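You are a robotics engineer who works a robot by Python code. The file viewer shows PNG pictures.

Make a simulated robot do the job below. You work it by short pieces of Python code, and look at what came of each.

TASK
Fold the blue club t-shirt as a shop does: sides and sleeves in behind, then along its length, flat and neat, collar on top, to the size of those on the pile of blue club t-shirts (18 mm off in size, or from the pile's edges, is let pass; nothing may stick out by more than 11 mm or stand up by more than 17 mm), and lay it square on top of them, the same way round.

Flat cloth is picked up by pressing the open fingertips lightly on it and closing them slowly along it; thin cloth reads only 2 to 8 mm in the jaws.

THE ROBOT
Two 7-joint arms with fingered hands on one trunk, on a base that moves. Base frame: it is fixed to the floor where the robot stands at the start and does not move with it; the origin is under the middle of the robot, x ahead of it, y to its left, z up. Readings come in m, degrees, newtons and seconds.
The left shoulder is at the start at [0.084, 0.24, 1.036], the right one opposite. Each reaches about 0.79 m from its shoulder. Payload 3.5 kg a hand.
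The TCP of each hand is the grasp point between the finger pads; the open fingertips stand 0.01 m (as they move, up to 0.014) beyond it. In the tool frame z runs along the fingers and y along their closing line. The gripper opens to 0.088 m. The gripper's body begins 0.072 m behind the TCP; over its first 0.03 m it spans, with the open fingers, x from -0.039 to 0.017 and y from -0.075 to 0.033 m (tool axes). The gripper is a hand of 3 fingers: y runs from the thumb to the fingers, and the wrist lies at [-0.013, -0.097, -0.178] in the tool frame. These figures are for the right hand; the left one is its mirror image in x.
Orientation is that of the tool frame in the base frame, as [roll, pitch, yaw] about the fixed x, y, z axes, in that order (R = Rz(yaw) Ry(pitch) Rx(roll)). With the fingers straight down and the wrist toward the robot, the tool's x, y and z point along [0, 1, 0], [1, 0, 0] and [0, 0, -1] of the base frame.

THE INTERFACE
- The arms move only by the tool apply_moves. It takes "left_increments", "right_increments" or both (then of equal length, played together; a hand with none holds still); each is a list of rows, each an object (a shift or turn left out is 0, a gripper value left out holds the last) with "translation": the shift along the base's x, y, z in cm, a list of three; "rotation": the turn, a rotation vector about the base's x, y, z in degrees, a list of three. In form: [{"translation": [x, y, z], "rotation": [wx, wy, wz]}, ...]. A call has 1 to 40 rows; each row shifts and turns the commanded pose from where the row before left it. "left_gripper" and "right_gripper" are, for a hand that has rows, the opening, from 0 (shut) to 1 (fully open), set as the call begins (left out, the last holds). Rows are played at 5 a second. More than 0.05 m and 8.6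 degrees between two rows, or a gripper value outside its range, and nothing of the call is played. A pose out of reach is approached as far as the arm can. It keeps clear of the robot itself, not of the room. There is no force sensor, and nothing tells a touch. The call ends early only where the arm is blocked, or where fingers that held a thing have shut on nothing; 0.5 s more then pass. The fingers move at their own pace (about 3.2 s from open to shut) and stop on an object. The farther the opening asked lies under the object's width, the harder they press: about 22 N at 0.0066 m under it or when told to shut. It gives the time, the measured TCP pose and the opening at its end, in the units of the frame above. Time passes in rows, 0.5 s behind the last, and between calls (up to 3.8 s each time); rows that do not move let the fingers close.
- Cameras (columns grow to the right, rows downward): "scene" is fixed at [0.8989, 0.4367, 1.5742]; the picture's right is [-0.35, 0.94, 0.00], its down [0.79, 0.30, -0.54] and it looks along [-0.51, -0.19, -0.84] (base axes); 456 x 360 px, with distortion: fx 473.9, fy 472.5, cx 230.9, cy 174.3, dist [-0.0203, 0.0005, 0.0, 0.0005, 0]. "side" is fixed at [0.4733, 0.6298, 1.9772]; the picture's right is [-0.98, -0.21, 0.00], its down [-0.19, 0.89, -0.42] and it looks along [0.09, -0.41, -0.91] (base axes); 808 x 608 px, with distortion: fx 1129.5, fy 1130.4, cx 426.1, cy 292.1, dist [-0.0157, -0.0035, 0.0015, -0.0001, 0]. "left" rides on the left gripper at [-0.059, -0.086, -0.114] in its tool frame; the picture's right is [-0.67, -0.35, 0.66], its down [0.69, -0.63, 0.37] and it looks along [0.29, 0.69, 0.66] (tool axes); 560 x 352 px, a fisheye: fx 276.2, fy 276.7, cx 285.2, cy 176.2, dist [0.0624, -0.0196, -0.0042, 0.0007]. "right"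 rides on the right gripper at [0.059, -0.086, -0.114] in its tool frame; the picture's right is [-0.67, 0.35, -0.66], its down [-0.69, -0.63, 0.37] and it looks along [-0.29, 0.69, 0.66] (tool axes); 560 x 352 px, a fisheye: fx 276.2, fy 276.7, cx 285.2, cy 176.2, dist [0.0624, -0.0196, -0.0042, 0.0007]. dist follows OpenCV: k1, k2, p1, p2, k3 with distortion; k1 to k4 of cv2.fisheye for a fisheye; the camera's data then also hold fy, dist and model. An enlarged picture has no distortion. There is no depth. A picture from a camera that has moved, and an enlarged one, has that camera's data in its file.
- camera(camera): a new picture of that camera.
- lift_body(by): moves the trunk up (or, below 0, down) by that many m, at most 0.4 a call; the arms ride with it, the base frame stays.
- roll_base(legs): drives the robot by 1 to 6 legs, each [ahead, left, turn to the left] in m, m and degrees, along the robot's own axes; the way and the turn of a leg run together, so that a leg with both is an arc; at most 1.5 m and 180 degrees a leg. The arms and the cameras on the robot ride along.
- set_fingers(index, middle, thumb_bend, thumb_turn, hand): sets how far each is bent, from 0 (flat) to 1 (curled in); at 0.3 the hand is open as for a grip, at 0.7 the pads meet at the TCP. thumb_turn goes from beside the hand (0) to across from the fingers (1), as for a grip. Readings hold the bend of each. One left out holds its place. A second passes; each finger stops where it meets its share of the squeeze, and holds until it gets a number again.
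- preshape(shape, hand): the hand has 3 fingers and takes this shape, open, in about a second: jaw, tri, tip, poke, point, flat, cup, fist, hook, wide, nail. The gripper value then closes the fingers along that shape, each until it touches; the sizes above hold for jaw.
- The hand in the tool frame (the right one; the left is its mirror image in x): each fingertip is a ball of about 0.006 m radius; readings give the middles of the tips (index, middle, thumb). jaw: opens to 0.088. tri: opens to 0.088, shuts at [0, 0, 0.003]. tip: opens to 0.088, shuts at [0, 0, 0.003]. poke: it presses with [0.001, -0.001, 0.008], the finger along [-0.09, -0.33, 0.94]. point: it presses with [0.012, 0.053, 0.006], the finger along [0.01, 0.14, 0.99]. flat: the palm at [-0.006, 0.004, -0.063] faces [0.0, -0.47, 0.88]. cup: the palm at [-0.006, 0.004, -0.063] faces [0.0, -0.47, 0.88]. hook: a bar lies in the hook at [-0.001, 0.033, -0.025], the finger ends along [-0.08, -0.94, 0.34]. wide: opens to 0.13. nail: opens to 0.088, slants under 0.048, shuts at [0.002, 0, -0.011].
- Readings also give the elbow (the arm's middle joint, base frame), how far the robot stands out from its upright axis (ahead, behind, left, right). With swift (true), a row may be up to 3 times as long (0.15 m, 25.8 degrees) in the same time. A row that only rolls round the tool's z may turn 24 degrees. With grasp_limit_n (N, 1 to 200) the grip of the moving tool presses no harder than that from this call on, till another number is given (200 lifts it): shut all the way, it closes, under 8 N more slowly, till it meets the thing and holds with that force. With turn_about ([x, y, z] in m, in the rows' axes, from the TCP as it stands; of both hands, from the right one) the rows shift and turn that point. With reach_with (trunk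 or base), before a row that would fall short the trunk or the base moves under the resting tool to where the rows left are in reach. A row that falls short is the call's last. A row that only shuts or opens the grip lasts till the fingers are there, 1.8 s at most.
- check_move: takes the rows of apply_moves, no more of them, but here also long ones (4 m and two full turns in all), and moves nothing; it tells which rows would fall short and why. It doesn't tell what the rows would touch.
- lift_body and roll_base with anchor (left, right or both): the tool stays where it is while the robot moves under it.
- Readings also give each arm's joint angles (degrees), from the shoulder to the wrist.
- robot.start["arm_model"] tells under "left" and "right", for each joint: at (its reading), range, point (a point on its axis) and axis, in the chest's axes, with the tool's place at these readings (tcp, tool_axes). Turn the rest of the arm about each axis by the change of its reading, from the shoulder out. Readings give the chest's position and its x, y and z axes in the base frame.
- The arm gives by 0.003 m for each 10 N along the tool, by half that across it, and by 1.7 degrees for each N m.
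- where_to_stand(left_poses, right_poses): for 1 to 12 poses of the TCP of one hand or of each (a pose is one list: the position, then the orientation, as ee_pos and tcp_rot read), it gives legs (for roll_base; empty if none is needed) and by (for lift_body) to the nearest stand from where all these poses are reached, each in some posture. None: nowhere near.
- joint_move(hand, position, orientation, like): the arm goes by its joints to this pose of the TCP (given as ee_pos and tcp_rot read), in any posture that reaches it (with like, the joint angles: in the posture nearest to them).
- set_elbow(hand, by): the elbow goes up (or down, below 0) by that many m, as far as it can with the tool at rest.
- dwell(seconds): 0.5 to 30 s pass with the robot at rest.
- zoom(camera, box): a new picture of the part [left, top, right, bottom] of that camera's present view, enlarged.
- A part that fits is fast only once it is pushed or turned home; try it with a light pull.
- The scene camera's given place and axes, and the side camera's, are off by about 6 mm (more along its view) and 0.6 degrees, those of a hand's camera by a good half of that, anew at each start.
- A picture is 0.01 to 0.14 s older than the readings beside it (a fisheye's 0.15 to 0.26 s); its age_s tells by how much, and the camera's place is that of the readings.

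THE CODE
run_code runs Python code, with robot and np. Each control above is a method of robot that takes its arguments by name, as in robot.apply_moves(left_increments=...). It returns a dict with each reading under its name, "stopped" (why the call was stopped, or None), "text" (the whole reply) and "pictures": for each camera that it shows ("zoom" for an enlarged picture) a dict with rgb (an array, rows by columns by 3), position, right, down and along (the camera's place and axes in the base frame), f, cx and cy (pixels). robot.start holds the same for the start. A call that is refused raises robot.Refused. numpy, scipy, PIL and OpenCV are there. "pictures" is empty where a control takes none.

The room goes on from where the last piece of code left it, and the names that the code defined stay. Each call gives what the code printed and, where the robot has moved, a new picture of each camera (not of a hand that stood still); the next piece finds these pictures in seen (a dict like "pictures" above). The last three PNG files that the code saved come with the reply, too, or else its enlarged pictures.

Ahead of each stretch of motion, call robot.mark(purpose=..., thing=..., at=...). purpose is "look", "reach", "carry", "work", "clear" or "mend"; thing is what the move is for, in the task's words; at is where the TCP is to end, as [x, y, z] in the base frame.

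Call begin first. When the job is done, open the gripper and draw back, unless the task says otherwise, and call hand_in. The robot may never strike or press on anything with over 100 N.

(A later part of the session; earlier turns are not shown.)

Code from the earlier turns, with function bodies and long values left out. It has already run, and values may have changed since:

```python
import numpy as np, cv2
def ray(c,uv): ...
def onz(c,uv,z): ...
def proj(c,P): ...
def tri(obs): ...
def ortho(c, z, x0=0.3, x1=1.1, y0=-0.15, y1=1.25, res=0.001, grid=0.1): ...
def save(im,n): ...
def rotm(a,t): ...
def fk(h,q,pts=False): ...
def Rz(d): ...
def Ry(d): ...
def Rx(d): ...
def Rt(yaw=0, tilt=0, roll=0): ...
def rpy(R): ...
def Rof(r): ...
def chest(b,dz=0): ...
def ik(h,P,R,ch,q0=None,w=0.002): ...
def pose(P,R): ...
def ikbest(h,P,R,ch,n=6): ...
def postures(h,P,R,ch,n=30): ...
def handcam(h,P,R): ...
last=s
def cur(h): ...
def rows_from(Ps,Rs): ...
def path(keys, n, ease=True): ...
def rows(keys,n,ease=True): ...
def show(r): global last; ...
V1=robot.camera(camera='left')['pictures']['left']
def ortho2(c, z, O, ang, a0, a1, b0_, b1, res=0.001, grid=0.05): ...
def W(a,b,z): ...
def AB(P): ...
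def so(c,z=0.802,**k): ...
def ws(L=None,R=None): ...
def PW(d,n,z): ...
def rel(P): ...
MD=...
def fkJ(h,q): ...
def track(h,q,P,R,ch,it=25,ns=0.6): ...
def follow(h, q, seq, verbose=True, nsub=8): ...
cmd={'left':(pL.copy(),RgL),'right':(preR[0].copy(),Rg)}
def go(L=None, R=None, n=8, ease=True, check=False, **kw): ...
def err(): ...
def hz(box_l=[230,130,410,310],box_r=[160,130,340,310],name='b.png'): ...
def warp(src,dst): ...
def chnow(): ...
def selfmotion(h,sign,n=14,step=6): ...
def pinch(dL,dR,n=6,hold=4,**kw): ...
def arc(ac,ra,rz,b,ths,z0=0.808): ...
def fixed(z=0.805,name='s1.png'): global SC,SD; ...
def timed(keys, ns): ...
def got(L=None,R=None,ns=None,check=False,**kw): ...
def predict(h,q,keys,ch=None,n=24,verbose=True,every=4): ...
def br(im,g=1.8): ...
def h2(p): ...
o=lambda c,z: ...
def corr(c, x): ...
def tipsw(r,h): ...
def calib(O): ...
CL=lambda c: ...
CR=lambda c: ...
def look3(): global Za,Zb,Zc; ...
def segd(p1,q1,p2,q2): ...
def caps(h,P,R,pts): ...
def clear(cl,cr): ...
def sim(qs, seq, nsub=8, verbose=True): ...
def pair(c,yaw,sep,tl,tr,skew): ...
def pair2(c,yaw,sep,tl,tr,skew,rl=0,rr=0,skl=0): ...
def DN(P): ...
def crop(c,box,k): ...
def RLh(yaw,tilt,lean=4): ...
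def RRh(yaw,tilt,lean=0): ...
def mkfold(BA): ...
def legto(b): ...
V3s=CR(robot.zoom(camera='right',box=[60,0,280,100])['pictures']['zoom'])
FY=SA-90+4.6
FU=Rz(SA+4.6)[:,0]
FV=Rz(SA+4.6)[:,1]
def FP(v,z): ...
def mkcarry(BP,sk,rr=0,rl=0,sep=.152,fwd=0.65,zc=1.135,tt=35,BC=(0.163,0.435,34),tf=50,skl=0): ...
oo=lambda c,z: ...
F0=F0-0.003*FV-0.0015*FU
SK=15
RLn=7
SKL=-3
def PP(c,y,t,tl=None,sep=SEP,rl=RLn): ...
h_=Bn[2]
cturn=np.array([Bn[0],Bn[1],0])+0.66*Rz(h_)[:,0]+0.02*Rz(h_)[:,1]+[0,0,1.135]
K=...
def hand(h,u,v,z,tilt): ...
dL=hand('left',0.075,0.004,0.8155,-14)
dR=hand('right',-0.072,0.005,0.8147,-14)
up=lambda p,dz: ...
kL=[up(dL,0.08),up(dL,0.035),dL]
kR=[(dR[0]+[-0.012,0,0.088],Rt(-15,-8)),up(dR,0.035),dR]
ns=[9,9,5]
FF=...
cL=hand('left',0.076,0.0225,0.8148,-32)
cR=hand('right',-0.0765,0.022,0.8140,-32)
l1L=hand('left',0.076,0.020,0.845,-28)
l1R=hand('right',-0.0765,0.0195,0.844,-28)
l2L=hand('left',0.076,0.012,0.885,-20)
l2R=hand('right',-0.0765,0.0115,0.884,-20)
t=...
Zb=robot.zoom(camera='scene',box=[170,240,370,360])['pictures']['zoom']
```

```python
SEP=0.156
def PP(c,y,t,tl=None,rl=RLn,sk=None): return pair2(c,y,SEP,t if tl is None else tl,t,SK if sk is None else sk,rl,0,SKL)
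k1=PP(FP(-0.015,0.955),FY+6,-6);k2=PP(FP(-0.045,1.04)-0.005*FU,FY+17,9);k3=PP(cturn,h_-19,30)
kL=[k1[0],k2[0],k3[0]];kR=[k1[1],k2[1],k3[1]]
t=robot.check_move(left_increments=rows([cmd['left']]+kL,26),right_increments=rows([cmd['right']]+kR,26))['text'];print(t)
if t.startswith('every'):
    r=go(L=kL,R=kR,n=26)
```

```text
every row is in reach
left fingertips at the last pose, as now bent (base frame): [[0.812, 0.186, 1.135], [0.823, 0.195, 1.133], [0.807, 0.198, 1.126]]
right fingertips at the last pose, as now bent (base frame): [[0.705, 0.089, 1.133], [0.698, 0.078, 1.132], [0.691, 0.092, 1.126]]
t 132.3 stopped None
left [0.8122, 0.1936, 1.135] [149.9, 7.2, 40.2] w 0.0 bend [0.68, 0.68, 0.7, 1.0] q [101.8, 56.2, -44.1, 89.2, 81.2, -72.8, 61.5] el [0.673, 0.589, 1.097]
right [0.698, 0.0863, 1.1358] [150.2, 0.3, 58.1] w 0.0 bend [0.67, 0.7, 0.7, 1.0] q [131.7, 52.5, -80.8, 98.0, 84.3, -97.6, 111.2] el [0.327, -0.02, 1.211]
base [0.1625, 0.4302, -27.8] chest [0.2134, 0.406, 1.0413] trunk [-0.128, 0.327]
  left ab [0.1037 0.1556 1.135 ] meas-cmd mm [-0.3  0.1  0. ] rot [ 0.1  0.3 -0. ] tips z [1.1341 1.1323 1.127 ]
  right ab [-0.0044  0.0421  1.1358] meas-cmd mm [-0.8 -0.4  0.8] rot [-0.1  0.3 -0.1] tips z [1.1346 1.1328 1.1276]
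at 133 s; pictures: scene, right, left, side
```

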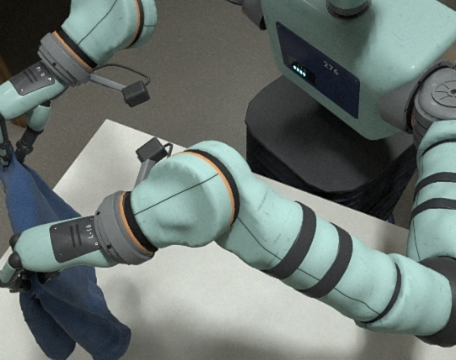

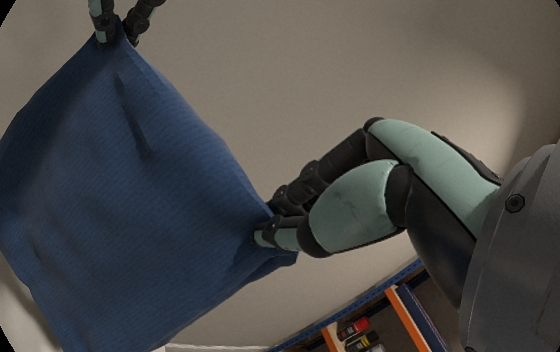

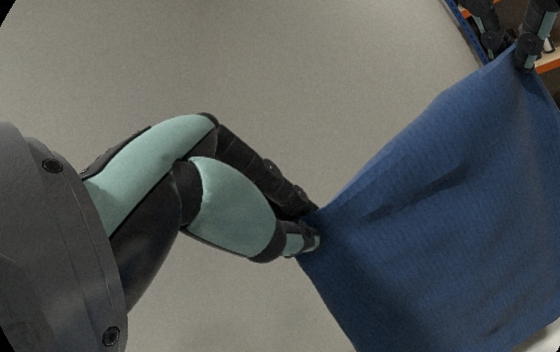

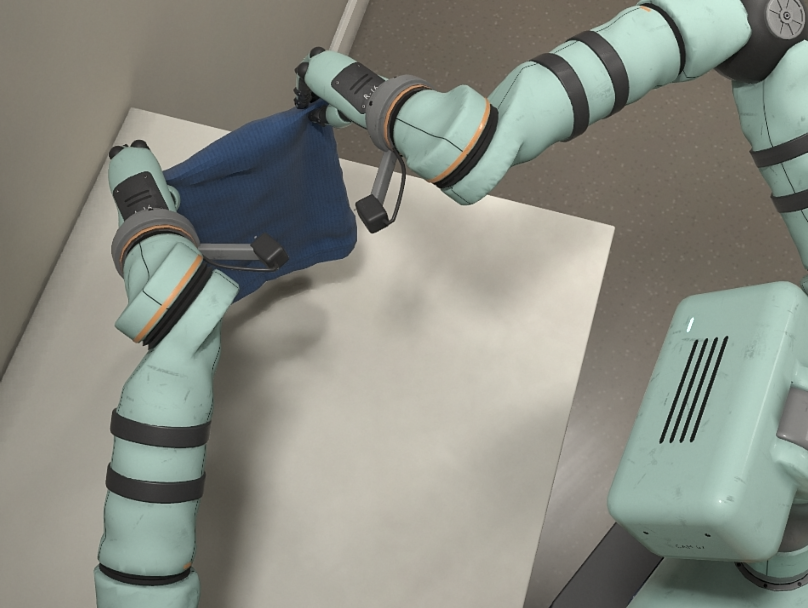

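```python
import inspect
show(last)
s=robot.camera(camera='scene'); d=robot.camera(camera='side')
for nm,r in (('scene',s),('side',d)):
    p=r['pictures'][nm]
    print(nm, proj(p,np.array([0.7557,0.1401,1.135])), proj(p,np.array([0.7557,0.1401,0.9])))
```

```text
t 132.3 stopped None
left [0.8122, 0.1936, 1.135] [149.9, 7.2, 40.2] w 0.0 bend [0.68, 0.68, 0.7, 1.0] q [101.8, 56.2, -44.1, 89.2, 81.2, -72.8, 61.5] el [0.673, 0.589, 1.097]
right [0.698, 0.0863, 1.1358] [150.2, 0.3, 58.1] w 0.0 bend [0.67, 0.7, 0.7, 1.0] q [131.7, 52.5, -80.8, 98.0, 84.3, -97.6, 111.2] el [0.327, -0.02, 1.211]
base [0.1625, 0.4302, -27.8] chest [0.2134, 0.406, 1.0413] trunk [-0.128, 0.327]
scene [[ 16.4322 209.7163]] [[ 77.0972 285.9243]]
side [[231.4287 141.9595]] [[265.7405 261.7026]]
at 134 s; pictures: none, as the robot has not moved
```

```python
a=robot.zoom(camera='scene',box=[0,150,190,340])['pictures']['zoom']
b=robot.zoom(camera='side',box=[120,80,380,340])['pictures']['zoom']
save(br(a['rgb']) if False else a['rgb'],'a.png');save(b['rgb'],'b.png');save(d['pictures']['side']['rgb'],'c.png')
```

```text
at 134 s; pictures: a.png, b.png, c.png
```

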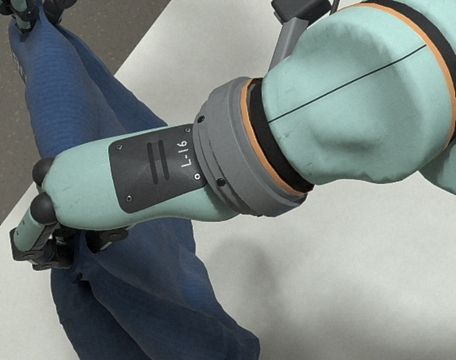

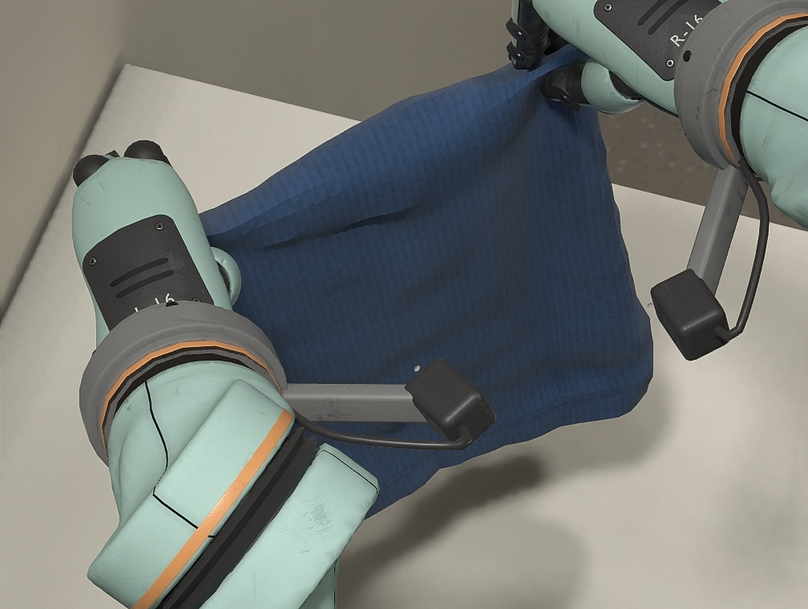

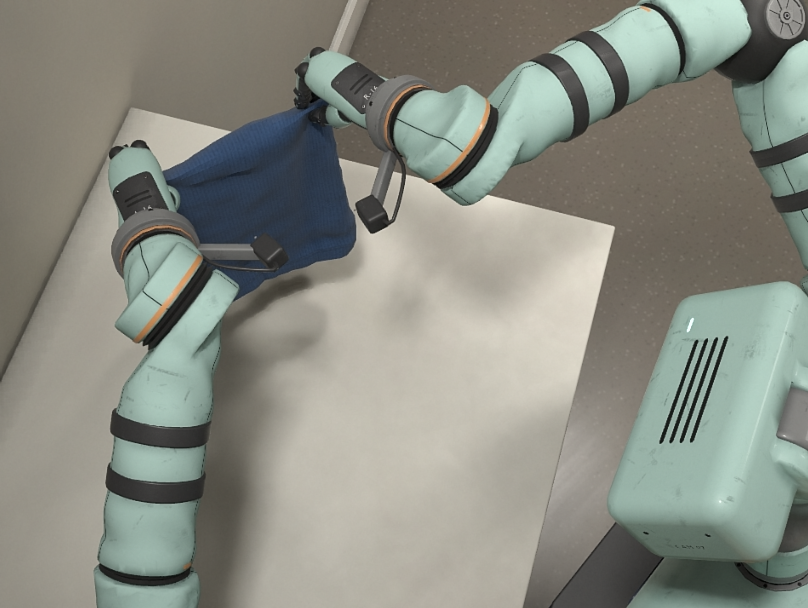

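```python
l=robot.camera(camera='left')['pictures']['left'];r_=robot.camera(camera='right')['pictures']['right']
from PIL import Image
im=np.vstack([l['rgb'],r_['rgb']]);im=np.array(Image.fromarray(im).resize((im.shape[1]*3//2,im.shape[0]*3//2),Image.LANCZOS))
save(br(im),'a.png')
```

```text
at 134 s; pictures: a.png
```

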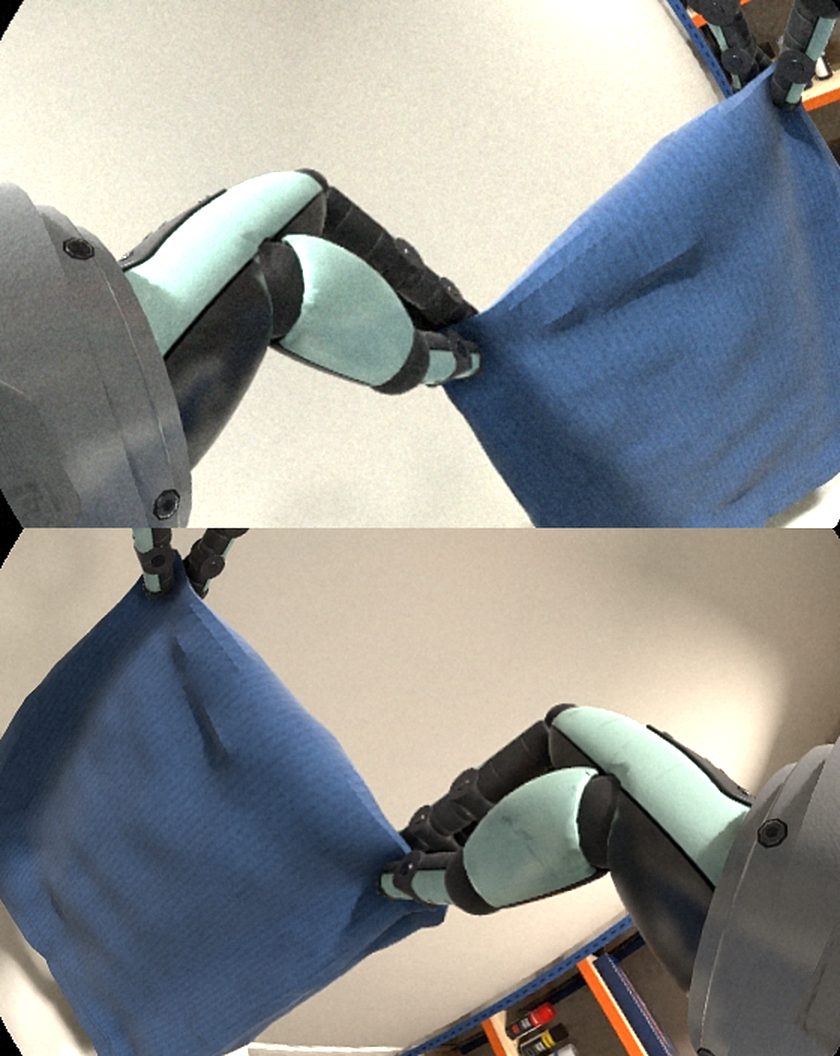

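```python
def elbowto(h,q,dz):
    q=np.array(q,float);ch=chnow();p,A,J,pts=fkJ(h,q);P=ch[1]@p+ch[0];R=ch[1]@A;z0=(ch[1]@pts[3]+ch[0])[2]
    for k in range(400):
        p,A,J,pts=fkJ(h,q);z=(ch[1]@pts[3]+ch[0])[2]
        if abs(z-z0-dz)<0.002: break
        n=np.linalg.svd(J)[2][-1];z2=(ch[1]@fkJ(h,q+n*0.5)[3][3]+ch[0])[2]
        q=q+n*0.5*np.sign((z2-z)*(z0+dz-z));q=track(h,q,P,R,ch,it=0)[0]
    return q
qL=last['left_joint angles'];qR=last['right_joint angles'];bnow=last['robot x, y, heading']
for de in (0.10,):
  q1=elbowto('left',qL,de);print(np.round(q1))
  for BCx in [(0.165,0.437,30)]:
    for (t1,t2,t3) in [(40,42,45),(45,50,55),(35,45,60)]:
        print(de,BCx,t1,t2,t3)
        seq=[('now',cmd['left'],cmd['right'],bnow,False),('roll',None,None,BCx,True),
         ('far',*PP(PW(0.13,0,1.115),13,t1),BCx,False),('mid',*PP(PW(0.03,0,0.99),13,t2),BCx,False),('near',*PP(PW(-0.103,0,0.885),13,t3),BCx,False),('out',*PP(PW(-0.16,0,0.93),13,t3-10),BCx,False)]
        rep=sim({'left':q1,'right':qR},seq)
print(DN(rep[1][3]['left'][0]),DN(rep[1][3]['right'][0]))
print(MD['left']['rg'],MD['right']['rg'])
```

```text
[128.  66. -87.  90.  88. -46.  65.]
0.1 (0.165, 0.437, 30) 40 42 45
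now       gap 38 l [128, 65, -87, 90, 86, -45, 65] e0 m42 el[0.64, 0.62, 1.19] zmin1.19 | r [131, 53, -81, 99, 84, -98, 112] e0 m39 el[0.33, -0.02, 1.21] zmin1.21
roll      gap 38 l [128, 65, -87, 90, 86, -45, 65] e0 m42 el[0.26, 0.94, 1.19] zmin1.19 | r [131, 53, -81, 99, 84, -98, 112] e0 m39 el[0.64, 0.34, 1.21] zmin1.21
far       gap 37 l [116, 24, -63, 8, 116, -32, -12] e33 m6 el[0.42, 0.82, 1.11] zmin1.11 | r [121, 23, -82, 30, 59, -49, 72] e0 m28 el[0.61, 0.48, 1.13] zmin1.13
mid       gap -26 l [163, -9, 14, 11, 163, -140, -106] e1533 m1 el[0.34, 0.58, 1.26] zmin1.11 | r [111, 37, -86, 81, 42, -79, 117] e0 m41 el[0.66, 0.41, 1.09] zmin1.09
near      gap 37 l [169, 42, 39, 3, 161, -162, -97] e1540 m1 el[0.21, 0.8, 1.34] zmin1.27 | r [97, 31, -87, 103, 39, -115, 142] e0 m30 el[0.66, 0.42, 1.01] zmin1.01
out       gap 37 l [169, 44, -58, 3, 41, -53, -171] e1562 m1 el[0.23, 0.77, 1.34] zmin1.24 | r [98, 30, -74, 112, 61, -131, 142] e0 m30 el[0.66, 0.43, 1.02] zmin1.02
0.1 (0.165, 0.437, 30) 45 50 55
now       gap 38 l [128, 65, -87, 90, 86, -45, 65] e0 m42 el[0.64, 0.62, 1.19] zmin1.19 | r [131, 53, -81, 99, 84, -98, 112] e0 m39 el[0.33, -0.02, 1.21] zmin1.21
roll      gap 38 l [128, 65, -87, 90, 86, -45, 65] e0 m42 el[0.26, 0.94, 1.19] zmin1.19 | r [131, 53, -81, 99, 84, -98, 112] e0 m39 el[0.64, 0.34, 1.21] zmin1.21
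far       gap 37 l [114, 24, -62, 10, 115, -24, -16] e23 m8 el[0.42, 0.83, 1.11] zmin1.11 | r [120, 27, -84, 39, 49, -49, 84] e0 m37 el[0.62, 0.47, 1.13] zmin1.13
mid       gap 36 l [82, 49, -51, 76, 22, -26, 74] e5 m9 el[0.31, 0.96, 0.99] zmin0.99 | r [108, 37, -86, 83, 31, -82, 123] e0 m47 el[0.66, 0.41, 1.08] zmin1.08
near      gap 34 l [44, 50, -30, 106, -7, -31, 85] e0 m38 el[0.18, 0.95, 0.87] zmin0.87 | r [91, 29, -86, 102, 24, -118, 142] e0 m30 el[0.65, 0.42, 0.98] zmin0.98
out       gap 34 l [49, 70, -33, 122, 21, -44, 86] e0 m22 el[0.14, 0.99, 0.95] zmin0.88 | r [89, 26, -71, 113, 43, -134, 136] e0 m30 el[0.65, 0.43, 0.97] zmin0.97
0.1 (0.165, 0.437, 30) 35 45 60
now       gap 38 l [128, 65, -87, 90, 86, -45, 65] e0 m42 el[0.64, 0.62, 1.19] zmin1.19 | r [131, 53, -81, 99, 84, -98, 112] e0 m39 el[0.33, -0.02, 1.21] zmin1.21
roll      gap 38 l [128, 65, -87, 90, 86, -45, 65] e0 m42 el[0.26, 0.94, 1.19] zmin1.19 | r [131, 53, -81, 99, 84, -98, 112] e0 m39 el[0.64, 0.34, 1.21] zmin1.21
far       gap 38 l [117, 25, -68, 10, 117, -36, -6] e45 m8 el[0.42, 0.82, 1.12] zmin1.12 | r [123, 15, -77, 11, 71, -47, 53] e3 m9 el[0.58, 0.52, 1.13] zmin1.13
mid       gap -105 l [169, -16, 12, 3, 163, -134, -106] e1562 m1 el[0.32, 0.53, 1.25] zmin1.11 | r [169, 17, 44, 3, 163, -126, -128] e1556 m1 el[0.44, 0.42, 1.34] zmin1.12
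near      gap -93 l [169, 32, 34, 3, 163, -163, -109] e1527 m1 el[0.24, 0.75, 1.35] zmin1.24 | r [169, 83, -6, 3, 93, -138, -171] e1557 m1 el[0.53, 0.13, 1.26] zmin1.26
out       gap 33 l [169, 98, -16, 3, 97, -139, -157] e1564 m1 el[0.03, 0.93, 1.21] zmin1.20 | r [169, -22, -54, 3, 52, 40, -74] e1602 m1 el[0.3, 0.56, 1.2] zmin1.20
[[-0.0653  0.0078  1.135 ]] [[-0.0707 -0.1481  1.135 ]]
[[ -66.  170.]
 [ -23.  147.]
 [-147.  147.]
 [   2.  144.]
 [-164.  164.]
 [-164.  164.]
 [-172.  172.]] [[ -66.  170.]
 [ -23.  147.]
 [-147.  147.]
 [   2.  144.]
 [-164.  164.]
 [-164.  164.]
 [-172.  172.]]
at 134 s; pictures: none, as the robot has not moved
```

```python
print({k:v for k,v in last.items() if k not in ('text','pictures')})
_chest=chest
def simz(qs,seq,dz,**k):
    global chest
    chest=lambda b,dz_=0:_chest(b,dz)
    try: return sim(qs,seq,**k)
    finally: chest=_chest
for de,dz,hd,df in [(0.10,0,27,0.115),(0.10,0.08,27,0.125),(0.0,0.1,27,0.125),(0.05,0.1,27,0.125)]:
    q1=elbowto('left',qL,de);BCx=(0.165,0.437,hd)
    print('---',de,dz,hd,df)
    seq=[('roll',None,None,BCx,True),
         ('far',*PP(PW(df,0,1.11),13,47),BCx,False),('mid',*PP(PW(0.03,0,0.99),13,45),BCx,False),('near',*PP(PW(-0.103,0,0.885),13,48),BCx,False),('out',*PP(PW(-0.16,0,0.93),13,38),BCx,False)]
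    rep=simz({'left':q1,'right':qR},seq,dz,nsub=16)
```

```text
{'stopped': None, 't': 132.3, 'left_ee_pos': [0.8122, 0.1936, 1.135], 'left_tcp_rot': [149.9, 7.2, 40.2], 'left_grip_width': 0.0, 'left_shape': 'jaw', 'left_bend': [0.68, 0.68, 0.7, 1.0], 'left_fingertips': [[-0.0049, 0.0036, 0.0038], [0.0089, 0.0059, 0.0053], [0.0029, -0.0099, 0.0031]], 'left_joint angles': [101.8, 56.2, -44.1, 89.2, 81.2, -72.8, 61.5], 'left_elbow': [0.673, 0.589, 1.097], 'right_ee_pos': [0.698, 0.0863, 1.1358], 'right_tcp_rot': [150.2, 0.3, 58.1], 'right_grip_width': 0.0, 'right_shape': 'jaw', 'right_bend': [0.67, 0.7, 0.7, 1.0], 'right_fingertips': [[0.0061, 0.0038, 0.0035], [-0.0069, 0.0022, 0.0048], [0.003, -0.01, 0.0037]], 'right_joint angles': [131.7, 52.5, -80.8, 98.0, 84.3, -97.6, 111.2], 'right_elbow': [0.327, -0.02, 1.211], "left joints allow a turn about the tool's z of": [90.0, -90.0], "right joints allow a turn about the tool's z of": [80.0, -140.0], 'trunk travel left (down, up)': [-0.128, 0.327], 'robot x, y, heading': [0.1625, 0.4302, -27.8], 'stands out': [0.72, 0.26, 0.46, 0.38], 'chest position': [0.2134, 0.406, 1.0413], 'chest axes': [[0.846, -0.4525, -0.2819], [0.4715, 0.8819, -0.0006], [0.2489, -0.1324, 0.9594]]}
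--- 0.1 0 27 0.115
roll      gap 38 l [128, 66, -87, 90, 88, -46, 65] e0 m42 el[0.29, 0.94, 1.19] zmin1.19 | r [132, 52, -81, 98, 84, -98, 111] e0 m38 el[0.63, 0.32, 1.21] zmin1.21
far       gap 36 l [112, 40, -77, 33, 100, -17, 12] e0 m31 el[0.4, 0.88, 1.11] zmin1.11 | r [121, 24, -86, 41, 45, -50, 90] e0 m39 el[0.62, 0.46, 1.13] zmin1.13
mid       gap 36 l [87, 58, -60, 79, 31, -28, 77] e0 m37 el[0.31, 0.97, 1.03] zmin1.03 | r [111, 32, -86, 77, 37, -77, 118] e0 m43 el[0.65, 0.41, 1.09] zmin1.09
near      gap 36 l [49, 64, -39, 110, 1, -37, 95] e0 m34 el[0.19, 0.98, 0.93] zmin0.93 | r [96, 27, -86, 100, 33, -113, 140] e0 m32 el[0.65, 0.41, 1.0] zmin1.00
out       gap 36 l [57, 83, -43, 124, 28, -44, 93] e0 m20 el[0.15, 1.01, 1.02] zmin0.93 | r [96, 25, -73, 109, 54, -129, 138] e0 m32 el[0.64, 0.42, 1.01] zmin1.00
--- 0.1 0.08 27 0.125
roll      gap 38 l [128, 66, -87, 90, 88, -46, 65] e0 m42 el[0.29, 0.94, 1.27] zmin1.27 | r [132, 52, -81, 98, 84, -98, 111] e0 m38 el[0.63, 0.32, 1.29] zmin1.29
far       gap 36 l [115, 36, -115, 32, 71, 6, 62] e0 m30 el[0.41, 0.87, 1.18] zmin1.18 | r [114, 22, -89, 42, 35, -48, 101] e0 m40 el[0.62, 0.46, 1.17] zmin1.17
mid       gap 36 l [71, 48, -44, 76, 23, -25, 65] e0 m36 el[0.31, 0.95, 1.02] zmin1.02 | r [103, 28, -88, 74, 28, -77, 124] e0 m44 el[0.65, 0.42, 1.12] zmin1.12
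near      gap 36 l [35, 46, -25, 102, -3, -25, 71] e0 m42 el[0.18, 0.93, 0.91] zmin0.91 | r [87, 22, -89, 92, 21, -108, 141] e0 m31 el[0.63, 0.41, 1.02] zmin1.02
out       gap 36 l [37, 65, -27, 119, 22, -42, 76] e0 m25 el[0.14, 0.98, 0.99] zmin0.92 | r [86, 22, -77, 105, 38, -123, 135] e0 m31 el[0.63, 0.41, 1.02] zmin1.02
--- 0.0 0.1 27 0.125
roll      gap 38 l [102, 56, -44, 89, 81, -73, 62] e0 m55 el[0.33, 0.95, 1.2] zmin1.20 | r [132, 52, -81, 98, 84, -98, 111] e0 m38 el[0.63, 0.32, 1.31] zmin1.31
far       gap 36 l [97, 34, -51, 33, 78, -14, 7] e0 m31 el[0.41, 0.88, 1.13] zmin1.13 | r [113, 22, -90, 43, 32, -49, 104] e0 m40 el[0.63, 0.46, 1.18] zmin1.18
mid       gap 36 l [64, 40, -30, 74, 30, -27, 45] e0 m36 el[0.31, 0.93, 1.0] zmin1.00 | r [101, 27, -89, 73, 25, -76, 126] e0 m44 el[0.65, 0.42, 1.13] zmin1.13
near      gap 36 l [31, 37, -17, 99, 10, -21, 46] e0 m45 el[0.18, 0.89, 0.9] zmin0.90 | r [85, 21, -90, 89, 18, -107, 142] e0 m30 el[0.63, 0.41, 1.03] zmin1.03
out       gap 36 l [29, 51, -16, 117, 30, -43, 54] e0 m27 el[0.14, 0.94, 0.95] zmin0.90 | r [83, 21, -78, 104, 34, -121, 135] e0 m31 el[0.63, 0.41, 1.03] zmin1.03
--- 0.05 0.1 27 0.125
roll      gap 38 l [113, 63, -64, 90, 85, -60, 63] e0 m54 el[0.31, 0.95, 1.24] zmin1.24 | r [132, 52, -81, 98, 84, -98, 111] e0 m38 el[0.63, 0.32, 1.31] zmin1.31
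far       gap 36 l [104, 37, -82, 34, 88, -4, 20] e2 m32 el[0.41, 0.88, 1.16] zmin1.16 | r [113, 22, -90, 43, 32, -49, 104] e0 m40 el[0.63, 0.46, 1.18] zmin1.18
mid       gap 36 l [67, 44, -37, 75, 25, -25, 55] e1 m36 el[0.31, 0.94, 1.02] zmin1.02 | r [101, 27, -89, 73, 25, -76, 126] e0 m44 el[0.65, 0.42, 1.13] zmin1.13
near      gap 36 l [32, 40, -20, 99, 2, -21, 58] e0 m45 el[0.18, 0.9, 0.91] zmin0.91 | r [85, 21, -90, 89, 18, -107, 142] e0 m30 el[0.63, 0.41, 1.03] zmin1.03
out       gap 36 l [32, 57, -22, 117, 24, -41, 64] e0 m27 el[0.14, 0.96, 0.97] zmin0.91 | r [83, 21, -78, 104, 34, -121, 135] e0 m31 el[0.63, 0.41, 1.03] zmin1.03
at 134 s; pictures: none, as the robot has not moved
```

```python
BCx=(0.165,0.437,27)
for de in (0.10,0.13,0.15):
  q1=elbowto('left',qL,de);print('de',de,np.round(q1))
  for (t1,t2,t3) in [(40,35,40),(42,38,48),(45,40,45)]:
    seq=[('roll',None,None,BCx,True),
         ('far',*PP(PW(0.115,0,1.105),13,t1),BCx,False),('mid',*PP(PW(0.03,0,0.99),13,t2),BCx,False),('near',*PP(PW(-0.103,0,0.885),13,t3),BCx,False),('out',*PP(PW(-0.16,0,0.93),13,t3-10),BCx,False)]
    rep=sim({'left':q1,'right':qR},seq,nsub=16,verbose=False)
    print((t1,t2,t3),' | '.join(f"{nm} {np.round(i['left']['q']).astype(int).tolist()} e{i['left']['e']:.0f} z{i['left']['z']:.2f}" for nm,i,c,_ in rep[1:]))
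```

```text
de 0.1 [128.  66. -87.  90.  88. -46.  65.]
(40, 35, 40) far [115, 30, -64, 12, 114, -32, -9] e1 z1.11 | mid [104, 60, -83, 74, 57, -24, 66] e0 z1.09 | near [65, 73, -57, 111, 12, -38, 101] e0 z1.00 | out [79, 88, -64, 122, 40, -41, 90] e0 z1.00
(42, 38, 48) far [113, 35, -69, 23, 109, -27, 0] e0 z1.11 | mid [99, 60, -77, 76, 48, -25, 71] e0 z1.08 | near [53, 67, -44, 111, -3, -38, 103] e0 z0.95 | out [63, 85, -50, 124, 25, -43, 98] e0 z0.95
(45, 40, 45) far [112, 38, -74, 31, 103, -21, 8] e0 z1.11 | mid [96, 60, -72, 77, 43, -26, 73] e0 z1.06 | near [56, 69, -46, 111, 4, -38, 99] e0 z0.96 | out [66, 86, -52, 124, 32, -42, 94] e0 z0.96
de 0.13 [ 139.   65. -103.   90.   90.  -37.   65.]
(40, 35, 40) far [115, 30, -71, 12, 121, -32, -10] e1 z1.12 | mid [109, 60, -92, 74, 53, -20, 74] e0 z1.11 | near [70, 75, -63, 111, 8, -38, 107] e0 z1.01 | out [85, 89, -72, 123, 38, -39, 94] e0 z1.02
(42, 38, 48) far [114, 35, -76, 23, 116, -26, -2] e0 z1.11 | mid [103, 61, -83, 76, 44, -23, 78] e0 z1.09 | near [57, 70, -50, 111, -6, -39, 110] e0 z0.96 | out [68, 87, -56, 125, 22, -42, 102] e0 z0.97
(45, 40, 45) far [113, 39, -80, 31, 110, -19, 6] e0 z1.11 | mid [99, 60, -77, 77, 40, -24, 79] e0 z1.07 | near [59, 71, -51, 111, 2, -38, 105] e0 z0.97 | out [71, 87, -58, 124, 29, -41, 97] e0 z0.98
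de 0.15 [ 145.   64. -113.   90.   91.  -31.   65.]
(40, 35, 40) far [116, 30, -75, 12, 125, -31, -11] e1 z1.12 | mid [111, 60, -96, 74, 51, -19, 77] e0 z1.12 | near [72, 76, -66, 111, 7, -38, 110] e0 z1.02 | out [87, 89, -75, 123, 36, -39, 95] e0 z1.02
(42, 38, 48) far [115, 35, -79, 23, 119, -25, -2] e0 z1.11 | mid [104, 61, -86, 76, 43, -22, 80] e1 z1.09 | near [58, 71, -52, 111, -7, -39, 112] e0 z0.97 | out [69, 87, -58, 125, 21, -42, 104] e0 z0.98
(45, 40, 45) far [114, 39, -83, 31, 113, -18, 5] e0 z1.11 | mid [135, 47, -146, 76, 140, 25, 1] e6 z1.12 | near [128, 62, -146, 110, 130, 64, -32] e4 z1.17 | out [142, 79, -146, 123, 150, 42, -45] e2 z1.17
at 134 s; pictures: none, as the robot has not moved
```

```python
pics={}
def walk(n,v,dep=0):
    if isinstance(v,dict):
        if 'rgb' in v and 'position' in v: pics.setdefault(id(v['rgb']),(n,v))
        elif dep<3:
            for k,x in v.items(): walk(n+'.'+str(k),x,dep+1)
    elif isinstance(v,(list,tuple)) and dep<2 and len(v)<30:
        for i,x in enumerate(v): walk(n+f'[{i}]',x,dep+1)
for n,v in list(globals().items()):
    if n not in('pics',) and not n.startswith('__'): walk(n,v)
walk('start',robot.start)
T=np.array([0.35,0.98,0.85]);good=[]
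for n,p in pics.values():
    v=T-np.array(p['position']);z=v@np.array(p['along'])
    if z<=0.02: continue
    try: u=proj(p,T)[0]
    except Exception as e: continue
    H,Wd=p['rgb'].shape[:2]
    if -30<u[0]<Wd+30 and -30<u[1]<H+30: print(n,np.round(p['position'],2),np.round(u),p['rgb'].shape);good.append((n,p))
```

```text
V1 [0.5  0.41 1.22] [216. 361.] (352, 560, 3)
V3s [0.57 0.23 1.14] [455. 140.] (560, 560, 3)
at 134 s; pictures: none, as the robot has not moved
```

```python
print([n for n,p in pics.values()])
out=[]
for n,p in good:
    im=br(p['rgb']).copy();k=2;im=cv2.resize(im,None,fx=k,fy=k,interpolation=cv2.INTER_CUBIC)
    for x in (0.1,0.2,0.3,0.4):
        for y in (0.7,0.8,0.9,1.0,1.1):
            u=proj(p,np.array([x,y,0.80]))[0]*k
            cv2.circle(im,(int(u[0]),int(u[1])),2,(255,0,0),-1);cv2.putText(im,f'{x},{y}',(int(u[0])+3,int(u[1])),0,0.35,(255,0,0),1)
    save(im,n+'.png')
```

```text
['seen.scene', 'seen.right', 'seen.left', 'seen.side', 's.pictures.scene', 'v', 'P0.scene', 'P0.right', 'P0.left', 'z1.pictures.zoom', 'z2.pictures.zoom', 'z3.pictures.zoom', 'a', 'b', 'c', 'p', 'V1', 'V1z', 'V1b', 'V2', 'V2z', 'V2y', 'R2', 'Ca', 'Cb', 'Cc', 'Lh', 'Rh', 'Lz', 'Rz_', 'Lz2', 'Rz2', 'e1', 'e2', 'sz.pictures.zoom', 'SD', 'SC', 'w', 'Za', 'Zb', 'Zc', 'Zd', 'obs[1][0]', 'Zb2', 'i1', 'V3', 'V3s', 'Lc', 'Rc', 'Lc2', 'Lw', 'Rc2', 'Rc3', 'i2', 'l', 'r_']
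at 134 s; pictures: V1.png, V3s.png
```

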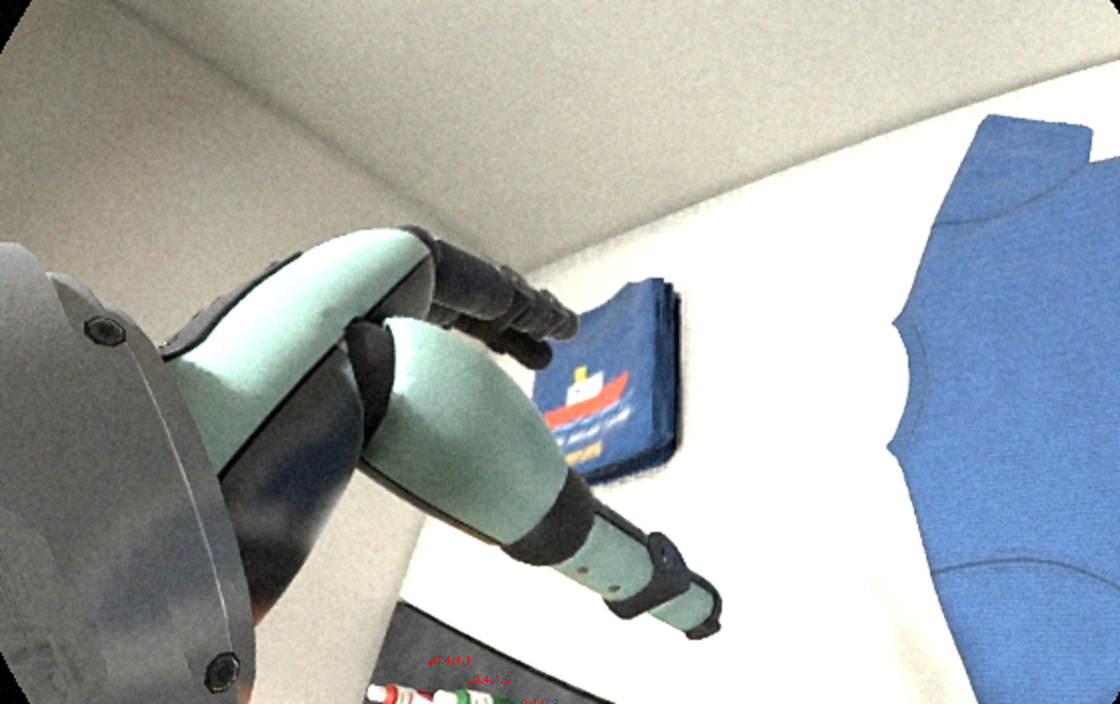

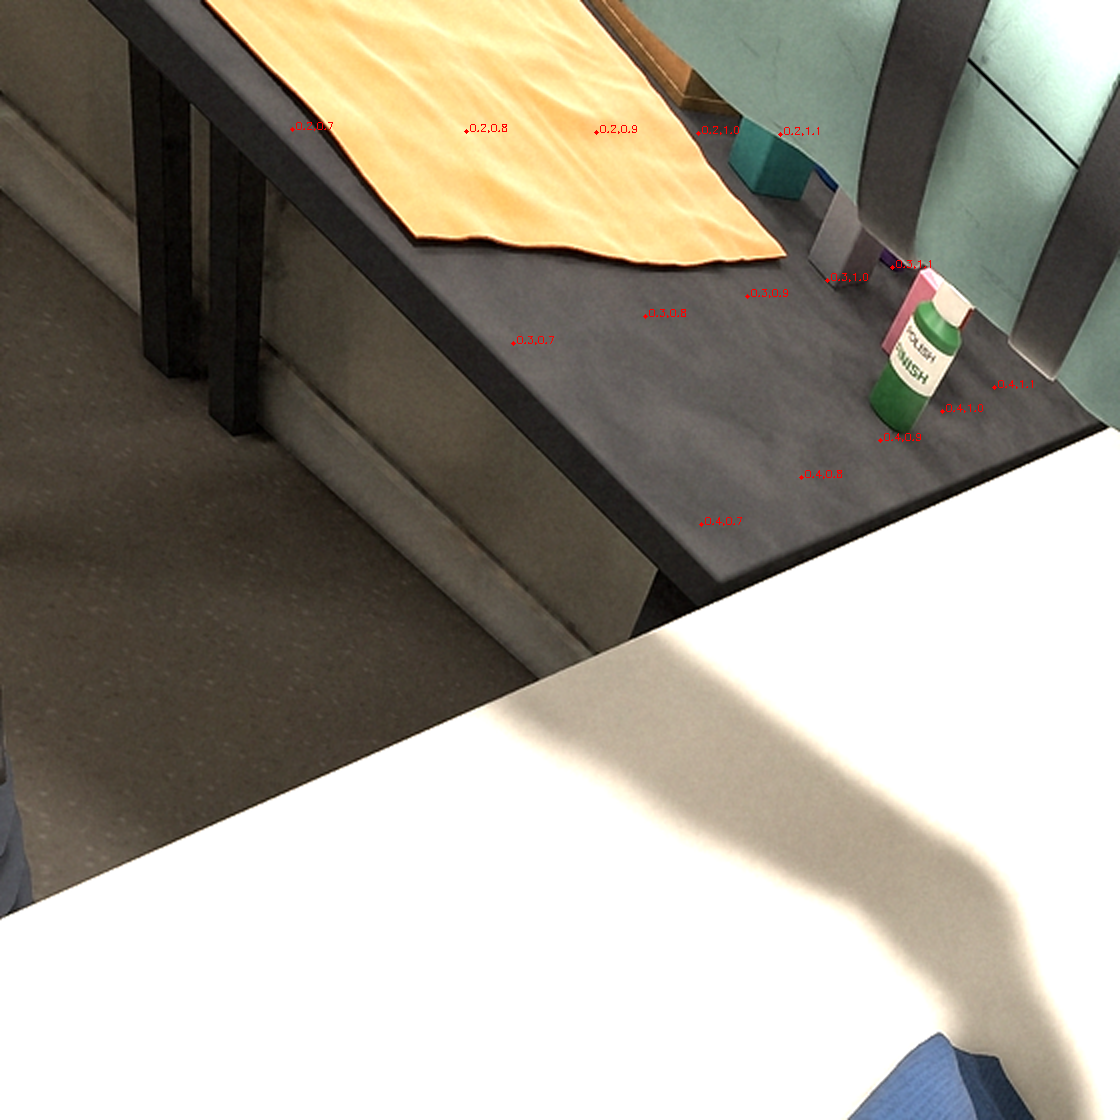

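```python
def hgt(p,foot,top):
    F=onz(p,np.array([foot],float),0.80)[0];zs=np.linspace(0.8,1.05,251);U=proj(p,np.c_[np.full(251,F[0]),np.full(251,F[1]),zs]);i=np.argmin(np.linalg.norm(U-np.array(top),axis=1));return F,zs[i],U[i]
print(hgt(V3s,[898/2,410/2],[957/2,288/2]))
print('grey',hgt(V3s,[843/2,268/2],[868/2,200/2]));print('teal',hgt(V3s,[772/2,178/2],[790/2,125/2]));print('pink',hgt(V3s,[915/2,350/2],[950/2,283/2]))
for u in ([370/2,692/2],[436/2,698/2]):
    o,dv=np.array(V1['position']),ray(V1,np.array([u],float))
    dv=np.array(dv).reshape(-1,3)[-1]
    print([np.round(o+dv*(y-o[1])/dv[1],3).tolist() for y in (0.94,1.0,1.05,1.1)])
q1=elbowto('left',qL,0.13)
for (t1,t2,t3) in [(42,32,35),(42,30,30),(42,35,40)]:
    seq=[('roll',None,None,BCx,True),
         ('far',*PP(PW(0.115,0,1.105),13,t1),BCx,False),('mid',*PP(PW(0.03,0,0.99),13,t2),BCx,False),('near',*PP(PW(-0.105,0,0.885),13,t3),BCx,False),('out',*PP(PW(-0.15,0,0.95),13,t3-10),BCx,False)]
    rep=sim({'left':q1,'right':qR},seq,nsub=16)
    ch=chest(BCx);pts=fkJ('left',rep[3][1]['left']['q'])[3];print(np.round((ch[1]@pts.T).T+ch[0],3)[3:].tolist())
```

```text
(array([0.3879, 0.9485, 0.8   ]), np.float64(0.883), array([481.7343, 145.6763]))
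grey (array([0.2941, 1.032 , 0.8   ]), np.float64(0.8450000000000001), array([436.6136, 100.8101]))
teal (array([0.23  , 1.0409, 0.8   ]), np.float64(0.8330000000000001), array([395.9836,  62.6648]))
pink (array([0.357 , 1.0329, 0.8   ]), np.float64(0.8500000000000001), array([475.6239, 141.3877]))
[[0.38, 0.94, 0.955], [0.367, 1.0, 0.925], [0.355, 1.05, 0.9], [0.343, 1.1, 0.876]]
[[0.387, 0.94, 0.878], [0.374, 1.0, 0.84], [0.363, 1.05, 0.808], [0.352, 1.1, 0.776]]
roll      gap 38 l [139, 65, -103, 90, 90, -37, 65] e0 m31 el[0.28, 0.92, 1.23] zmin1.23 | r [132, 52, -81, 98, 84, -98, 111] e0 m38 el[0.63, 0.32, 1.21] zmin1.21
far       gap 37 l [114, 35, -76, 23, 116, -26, -2] e0 m21 el[0.42, 0.86, 1.11] zmin1.11 | r [121, 21, -84, 35, 54, -50, 80] e0 m33 el[0.61, 0.47, 1.13] zmin1.13
mid       gap 37 l [114, 59, -100, 72, 65, -18, 66] e0 m29 el[0.33, 0.94, 1.13] zmin1.12 | r [115, 31, -85, 70, 55, -73, 104] e0 m37 el[0.64, 0.42, 1.11] zmin1.11
near      gap 38 l [79, 77, -72, 110, 17, -37, 104] e0 m34 el[0.21, 1.0, 1.04] zmin1.04 | r [105, 29, -89, 100, 50, -105, 138] e0 m34 el[0.65, 0.42, 1.05] zmin1.05
out       gap 37 l [100, 88, -83, 118, 54, -38, 83] e0 m26 el[0.18, 1.0, 1.11] zmin1.05 | r [112, 31, -79, 104, 73, -113, 135] e0 m34 el[0.65, 0.42, 1.1] zmin1.05
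[[0.21, 1.002, 1.04], [0.302, 0.991, 1.017], [0.474, 0.912, 0.972], [0.526, 0.919, 0.955]]
roll      gap 38 l [139, 65, -103, 90, 90, -37, 65] e0 m31 el[0.28, 0.92, 1.23] zmin1.23 | r [132, 52, -81, 98, 84, -98, 111] e0 m38 el[0.63, 0.32, 1.21] zmin1.21
far       gap 37 l [114, 35, -76, 23, 116, -26, -2] e0 m21 el[0.42, 0.86, 1.11] zmin1.11 | r [121, 21, -84, 35, 54, -50, 80] e0 m33 el[0.61, 0.47, 1.13] zmin1.13
mid       gap 37 l [117, 58, -105, 70, 76, -17, 59] e0 m28 el[0.33, 0.94, 1.14] zmin1.12 | r [115, 31, -84, 69, 58, -72, 102] e0 m37 el[0.64, 0.42, 1.11] zmin1.11
near      gap 38 l [88, 78, -80, 109, 27, -35, 99] e0 m35 el[0.22, 1.0, 1.06] zmin1.06 | r [107, 30, -89, 98, 56, -101, 135] e0 m37 el[0.65, 0.42, 1.06] zmin1.06
out       gap 37 l [110, 87, -93, 115, 66, -38, 75] e0 m29 el[0.19, 0.99, 1.13] zmin1.07 | r [115, 32, -81, 102, 78, -108, 132] e0 m37 el[0.64, 0.42, 1.11] zmin1.07
[[0.218, 1.0, 1.065], [0.311, 0.991, 1.04], [0.482, 0.915, 0.987], [0.532, 0.922, 0.966]]
roll      gap 38 l [139, 65, -103, 90, 90, -37, 65] e0 m31 el[0.28, 0.92, 1.23] zmin1.23 | r [132, 52, -81, 98, 84, -98, 111] e0 m38 el[0.63, 0.32, 1.21] zmin1.21
far       gap 37 l [114, 35, -76, 23, 116, -26, -2] e0 m21 el[0.42, 0.86, 1.11] zmin1.11 | r [121, 21, -84, 35, 54, -50, 80] e0 m33 el[0.61, 0.47, 1.13] zmin1.13
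mid       gap 37 l [109, 60, -92, 74, 54, -21, 73] e0 m29 el[0.32, 0.95, 1.11] zmin1.11 | r [114, 32, -85, 72, 51, -73, 108] e0 m37 el[0.65, 0.42, 1.1] zmin1.10
near      gap 37 l [70, 75, -63, 111, 8, -38, 107] e0 m33 el[0.2, 1.0, 1.01] zmin1.01 | r [102, 28, -88, 100, 44, -109, 140] e0 m32 el[0.65, 0.42, 1.03] zmin1.03
out       gap 37 l [89, 88, -73, 121, 44, -39, 90] e0 m23 el[0.17, 1.0, 1.09] zmin1.02 | r [109, 30, -77, 106, 68, -118, 137] e0 m32 el[0.65, 0.42, 1.08] zmin1.04
[[0.201, 1.002, 1.012], [0.294, 0.99, 0.991], [0.467, 0.909, 0.956], [0.52, 0.917, 0.944]]
at 134 s; pictures: none, as the robot has not moved
```

```python
BC=(0.164,0.433,27.0)
robot.mark(purpose='carry',thing='folded blue club t-shirt, to the pile',at=[0.745,0.78,1.135])
r=robot.set_elbow(hand='left',by=0.12);show(r)
if r['stopped'] is None:
    r=robot.roll_base(legs=[legto(BC)]);show(r)
for h in cmd: cmd[h]=cur(h)
print(DN(cmd['left'][0]),DN(cmd['right'][0]),np.linalg.norm(cmd['left'][0]-cmd['right'][0]))
```

```text
t 135.2 stopped None
left [0.812, 0.1933, 1.1362] [149.6, 7.0, 40.0] w 0.0 bend [0.68, 0.68, 0.7, 1.0] q [134.6, 65.7, -96.9, 90.0, 88.2, -40.1, 64.9] el [0.628, 0.617, 1.214]
right [0.6971, 0.0861, 1.1357] [150.2, 0.3, 58.1] w 0.0 bend [0.67, 0.7, 0.7, 1.0] q [131.6, 52.5, -80.9, 98.1, 84.3, -97.5, 111.4] el [0.327, -0.02, 1.211]
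base [0.1625, 0.4302, -27.8] chest [0.2126, 0.4059, 1.0418] trunk [-0.128, 0.327]
t 138.6 stopped None
left [0.7349, 0.8282, 1.1353] [149.8, 6.9, 94.8] w 0.0 bend [0.7, 0.67, 0.7, 1.0] q [134.5, 65.7, -96.7, 90.0, 88.2, -40.4, 65.0] el [0.282, 0.923, 1.214]
right [0.756, 0.6727, 1.1352] [150.2, 0.3, 112.9] w 0.0 bend [0.67, 0.71, 0.7, 0.99] q [131.6, 52.5, -80.9, 98.2, 84.2, -97.5, 111.4] el [0.629, 0.309, 1.211]
base [0.1627, 0.4372, 26.7] chest [0.215, 0.4618, 1.0417] trunk [-0.128, 0.327]
[[-0.05   -0.0293  1.1353]] [[-0.0644 -0.1856  1.1352]] 0.15692504580212818
at 139 s; pictures: scene, right, left, side
```

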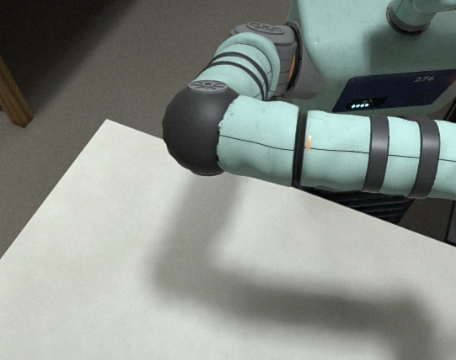

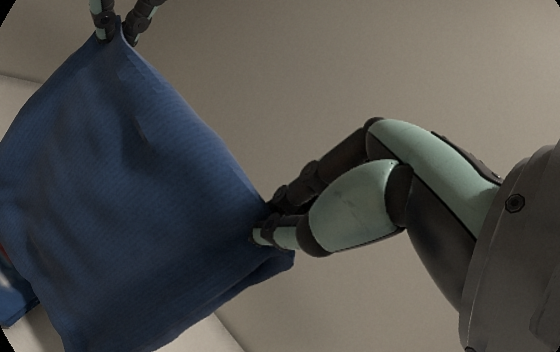

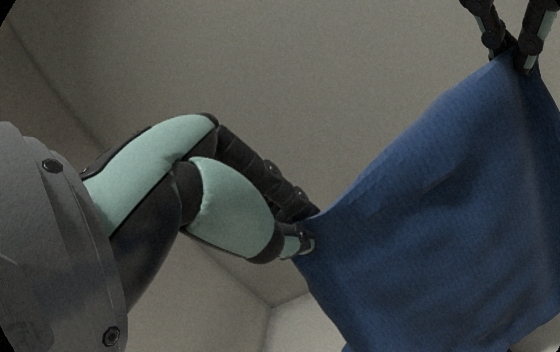

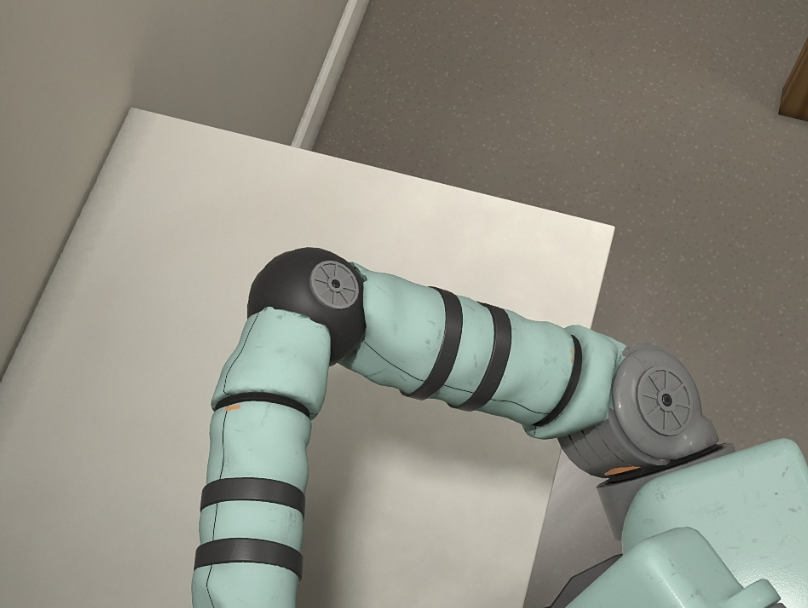

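```python
def ov(c,lines,k=2,name=None):
    im=cv2.resize(br(c['rgb']),None,fx=k,fy=k,interpolation=cv2.INTER_CUBIC).copy()
    for pts,col in lines:
        pts=np.array(pts);Q=np.vstack([np.linspace(pts[i],pts[i+1],25) for i in range(len(pts)-1)])
        ok=((Q-np.array(c['position']))@np.array(c['along']))>0.01
        U=(proj(c,Q)+0.5)*k-0.5
        for u,o in zip(U,ok):
            if o and abs(u[0])<5000 and abs(u[1])<5000: cv2.circle(im,(int(round(u[0])),int(round(u[1]))),1,col,-1)
    if name: save(im,name)
    return im
def pile_lines(z=0.858): return [([PW(-0.124,-0.099,z),PW(-0.124,0.1,z),PW(0.10,0.1,z),PW(0.10,-0.099,z),PW(-0.124,-0.099,z)],(255,0,0)),([PW(-0.124,-0.099,0.8),PW(-0.124,0.1,0.8),PW(0.10,0.1,0.8),PW(0.10,-0.099,0.8),PW(-0.124,-0.099,0.8)],(255,255,0))]
def hang_lines(L=0.235):
    a,b=cur('left')[0],cur('right')[0];n=(a-b)/np.linalg.norm(a-b);a=a+0.02*n;b=b-0.02*n;dz=np.array([0,0,-L])
    return [([a,a+dz,b+dz,b],(0,255,0))]
Lp=robot.camera(camera='left')['pictures']['left'];Rp=robot.camera(camera='right')['pictures']['right']
ov(CL(Lp),pile_lines()+hang_lines(),name='a.png');ov(CR(Rp),pile_lines()+hang_lines(),name='b.png');pass
```

```text
at 140 s; pictures: a.png, b.png
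```

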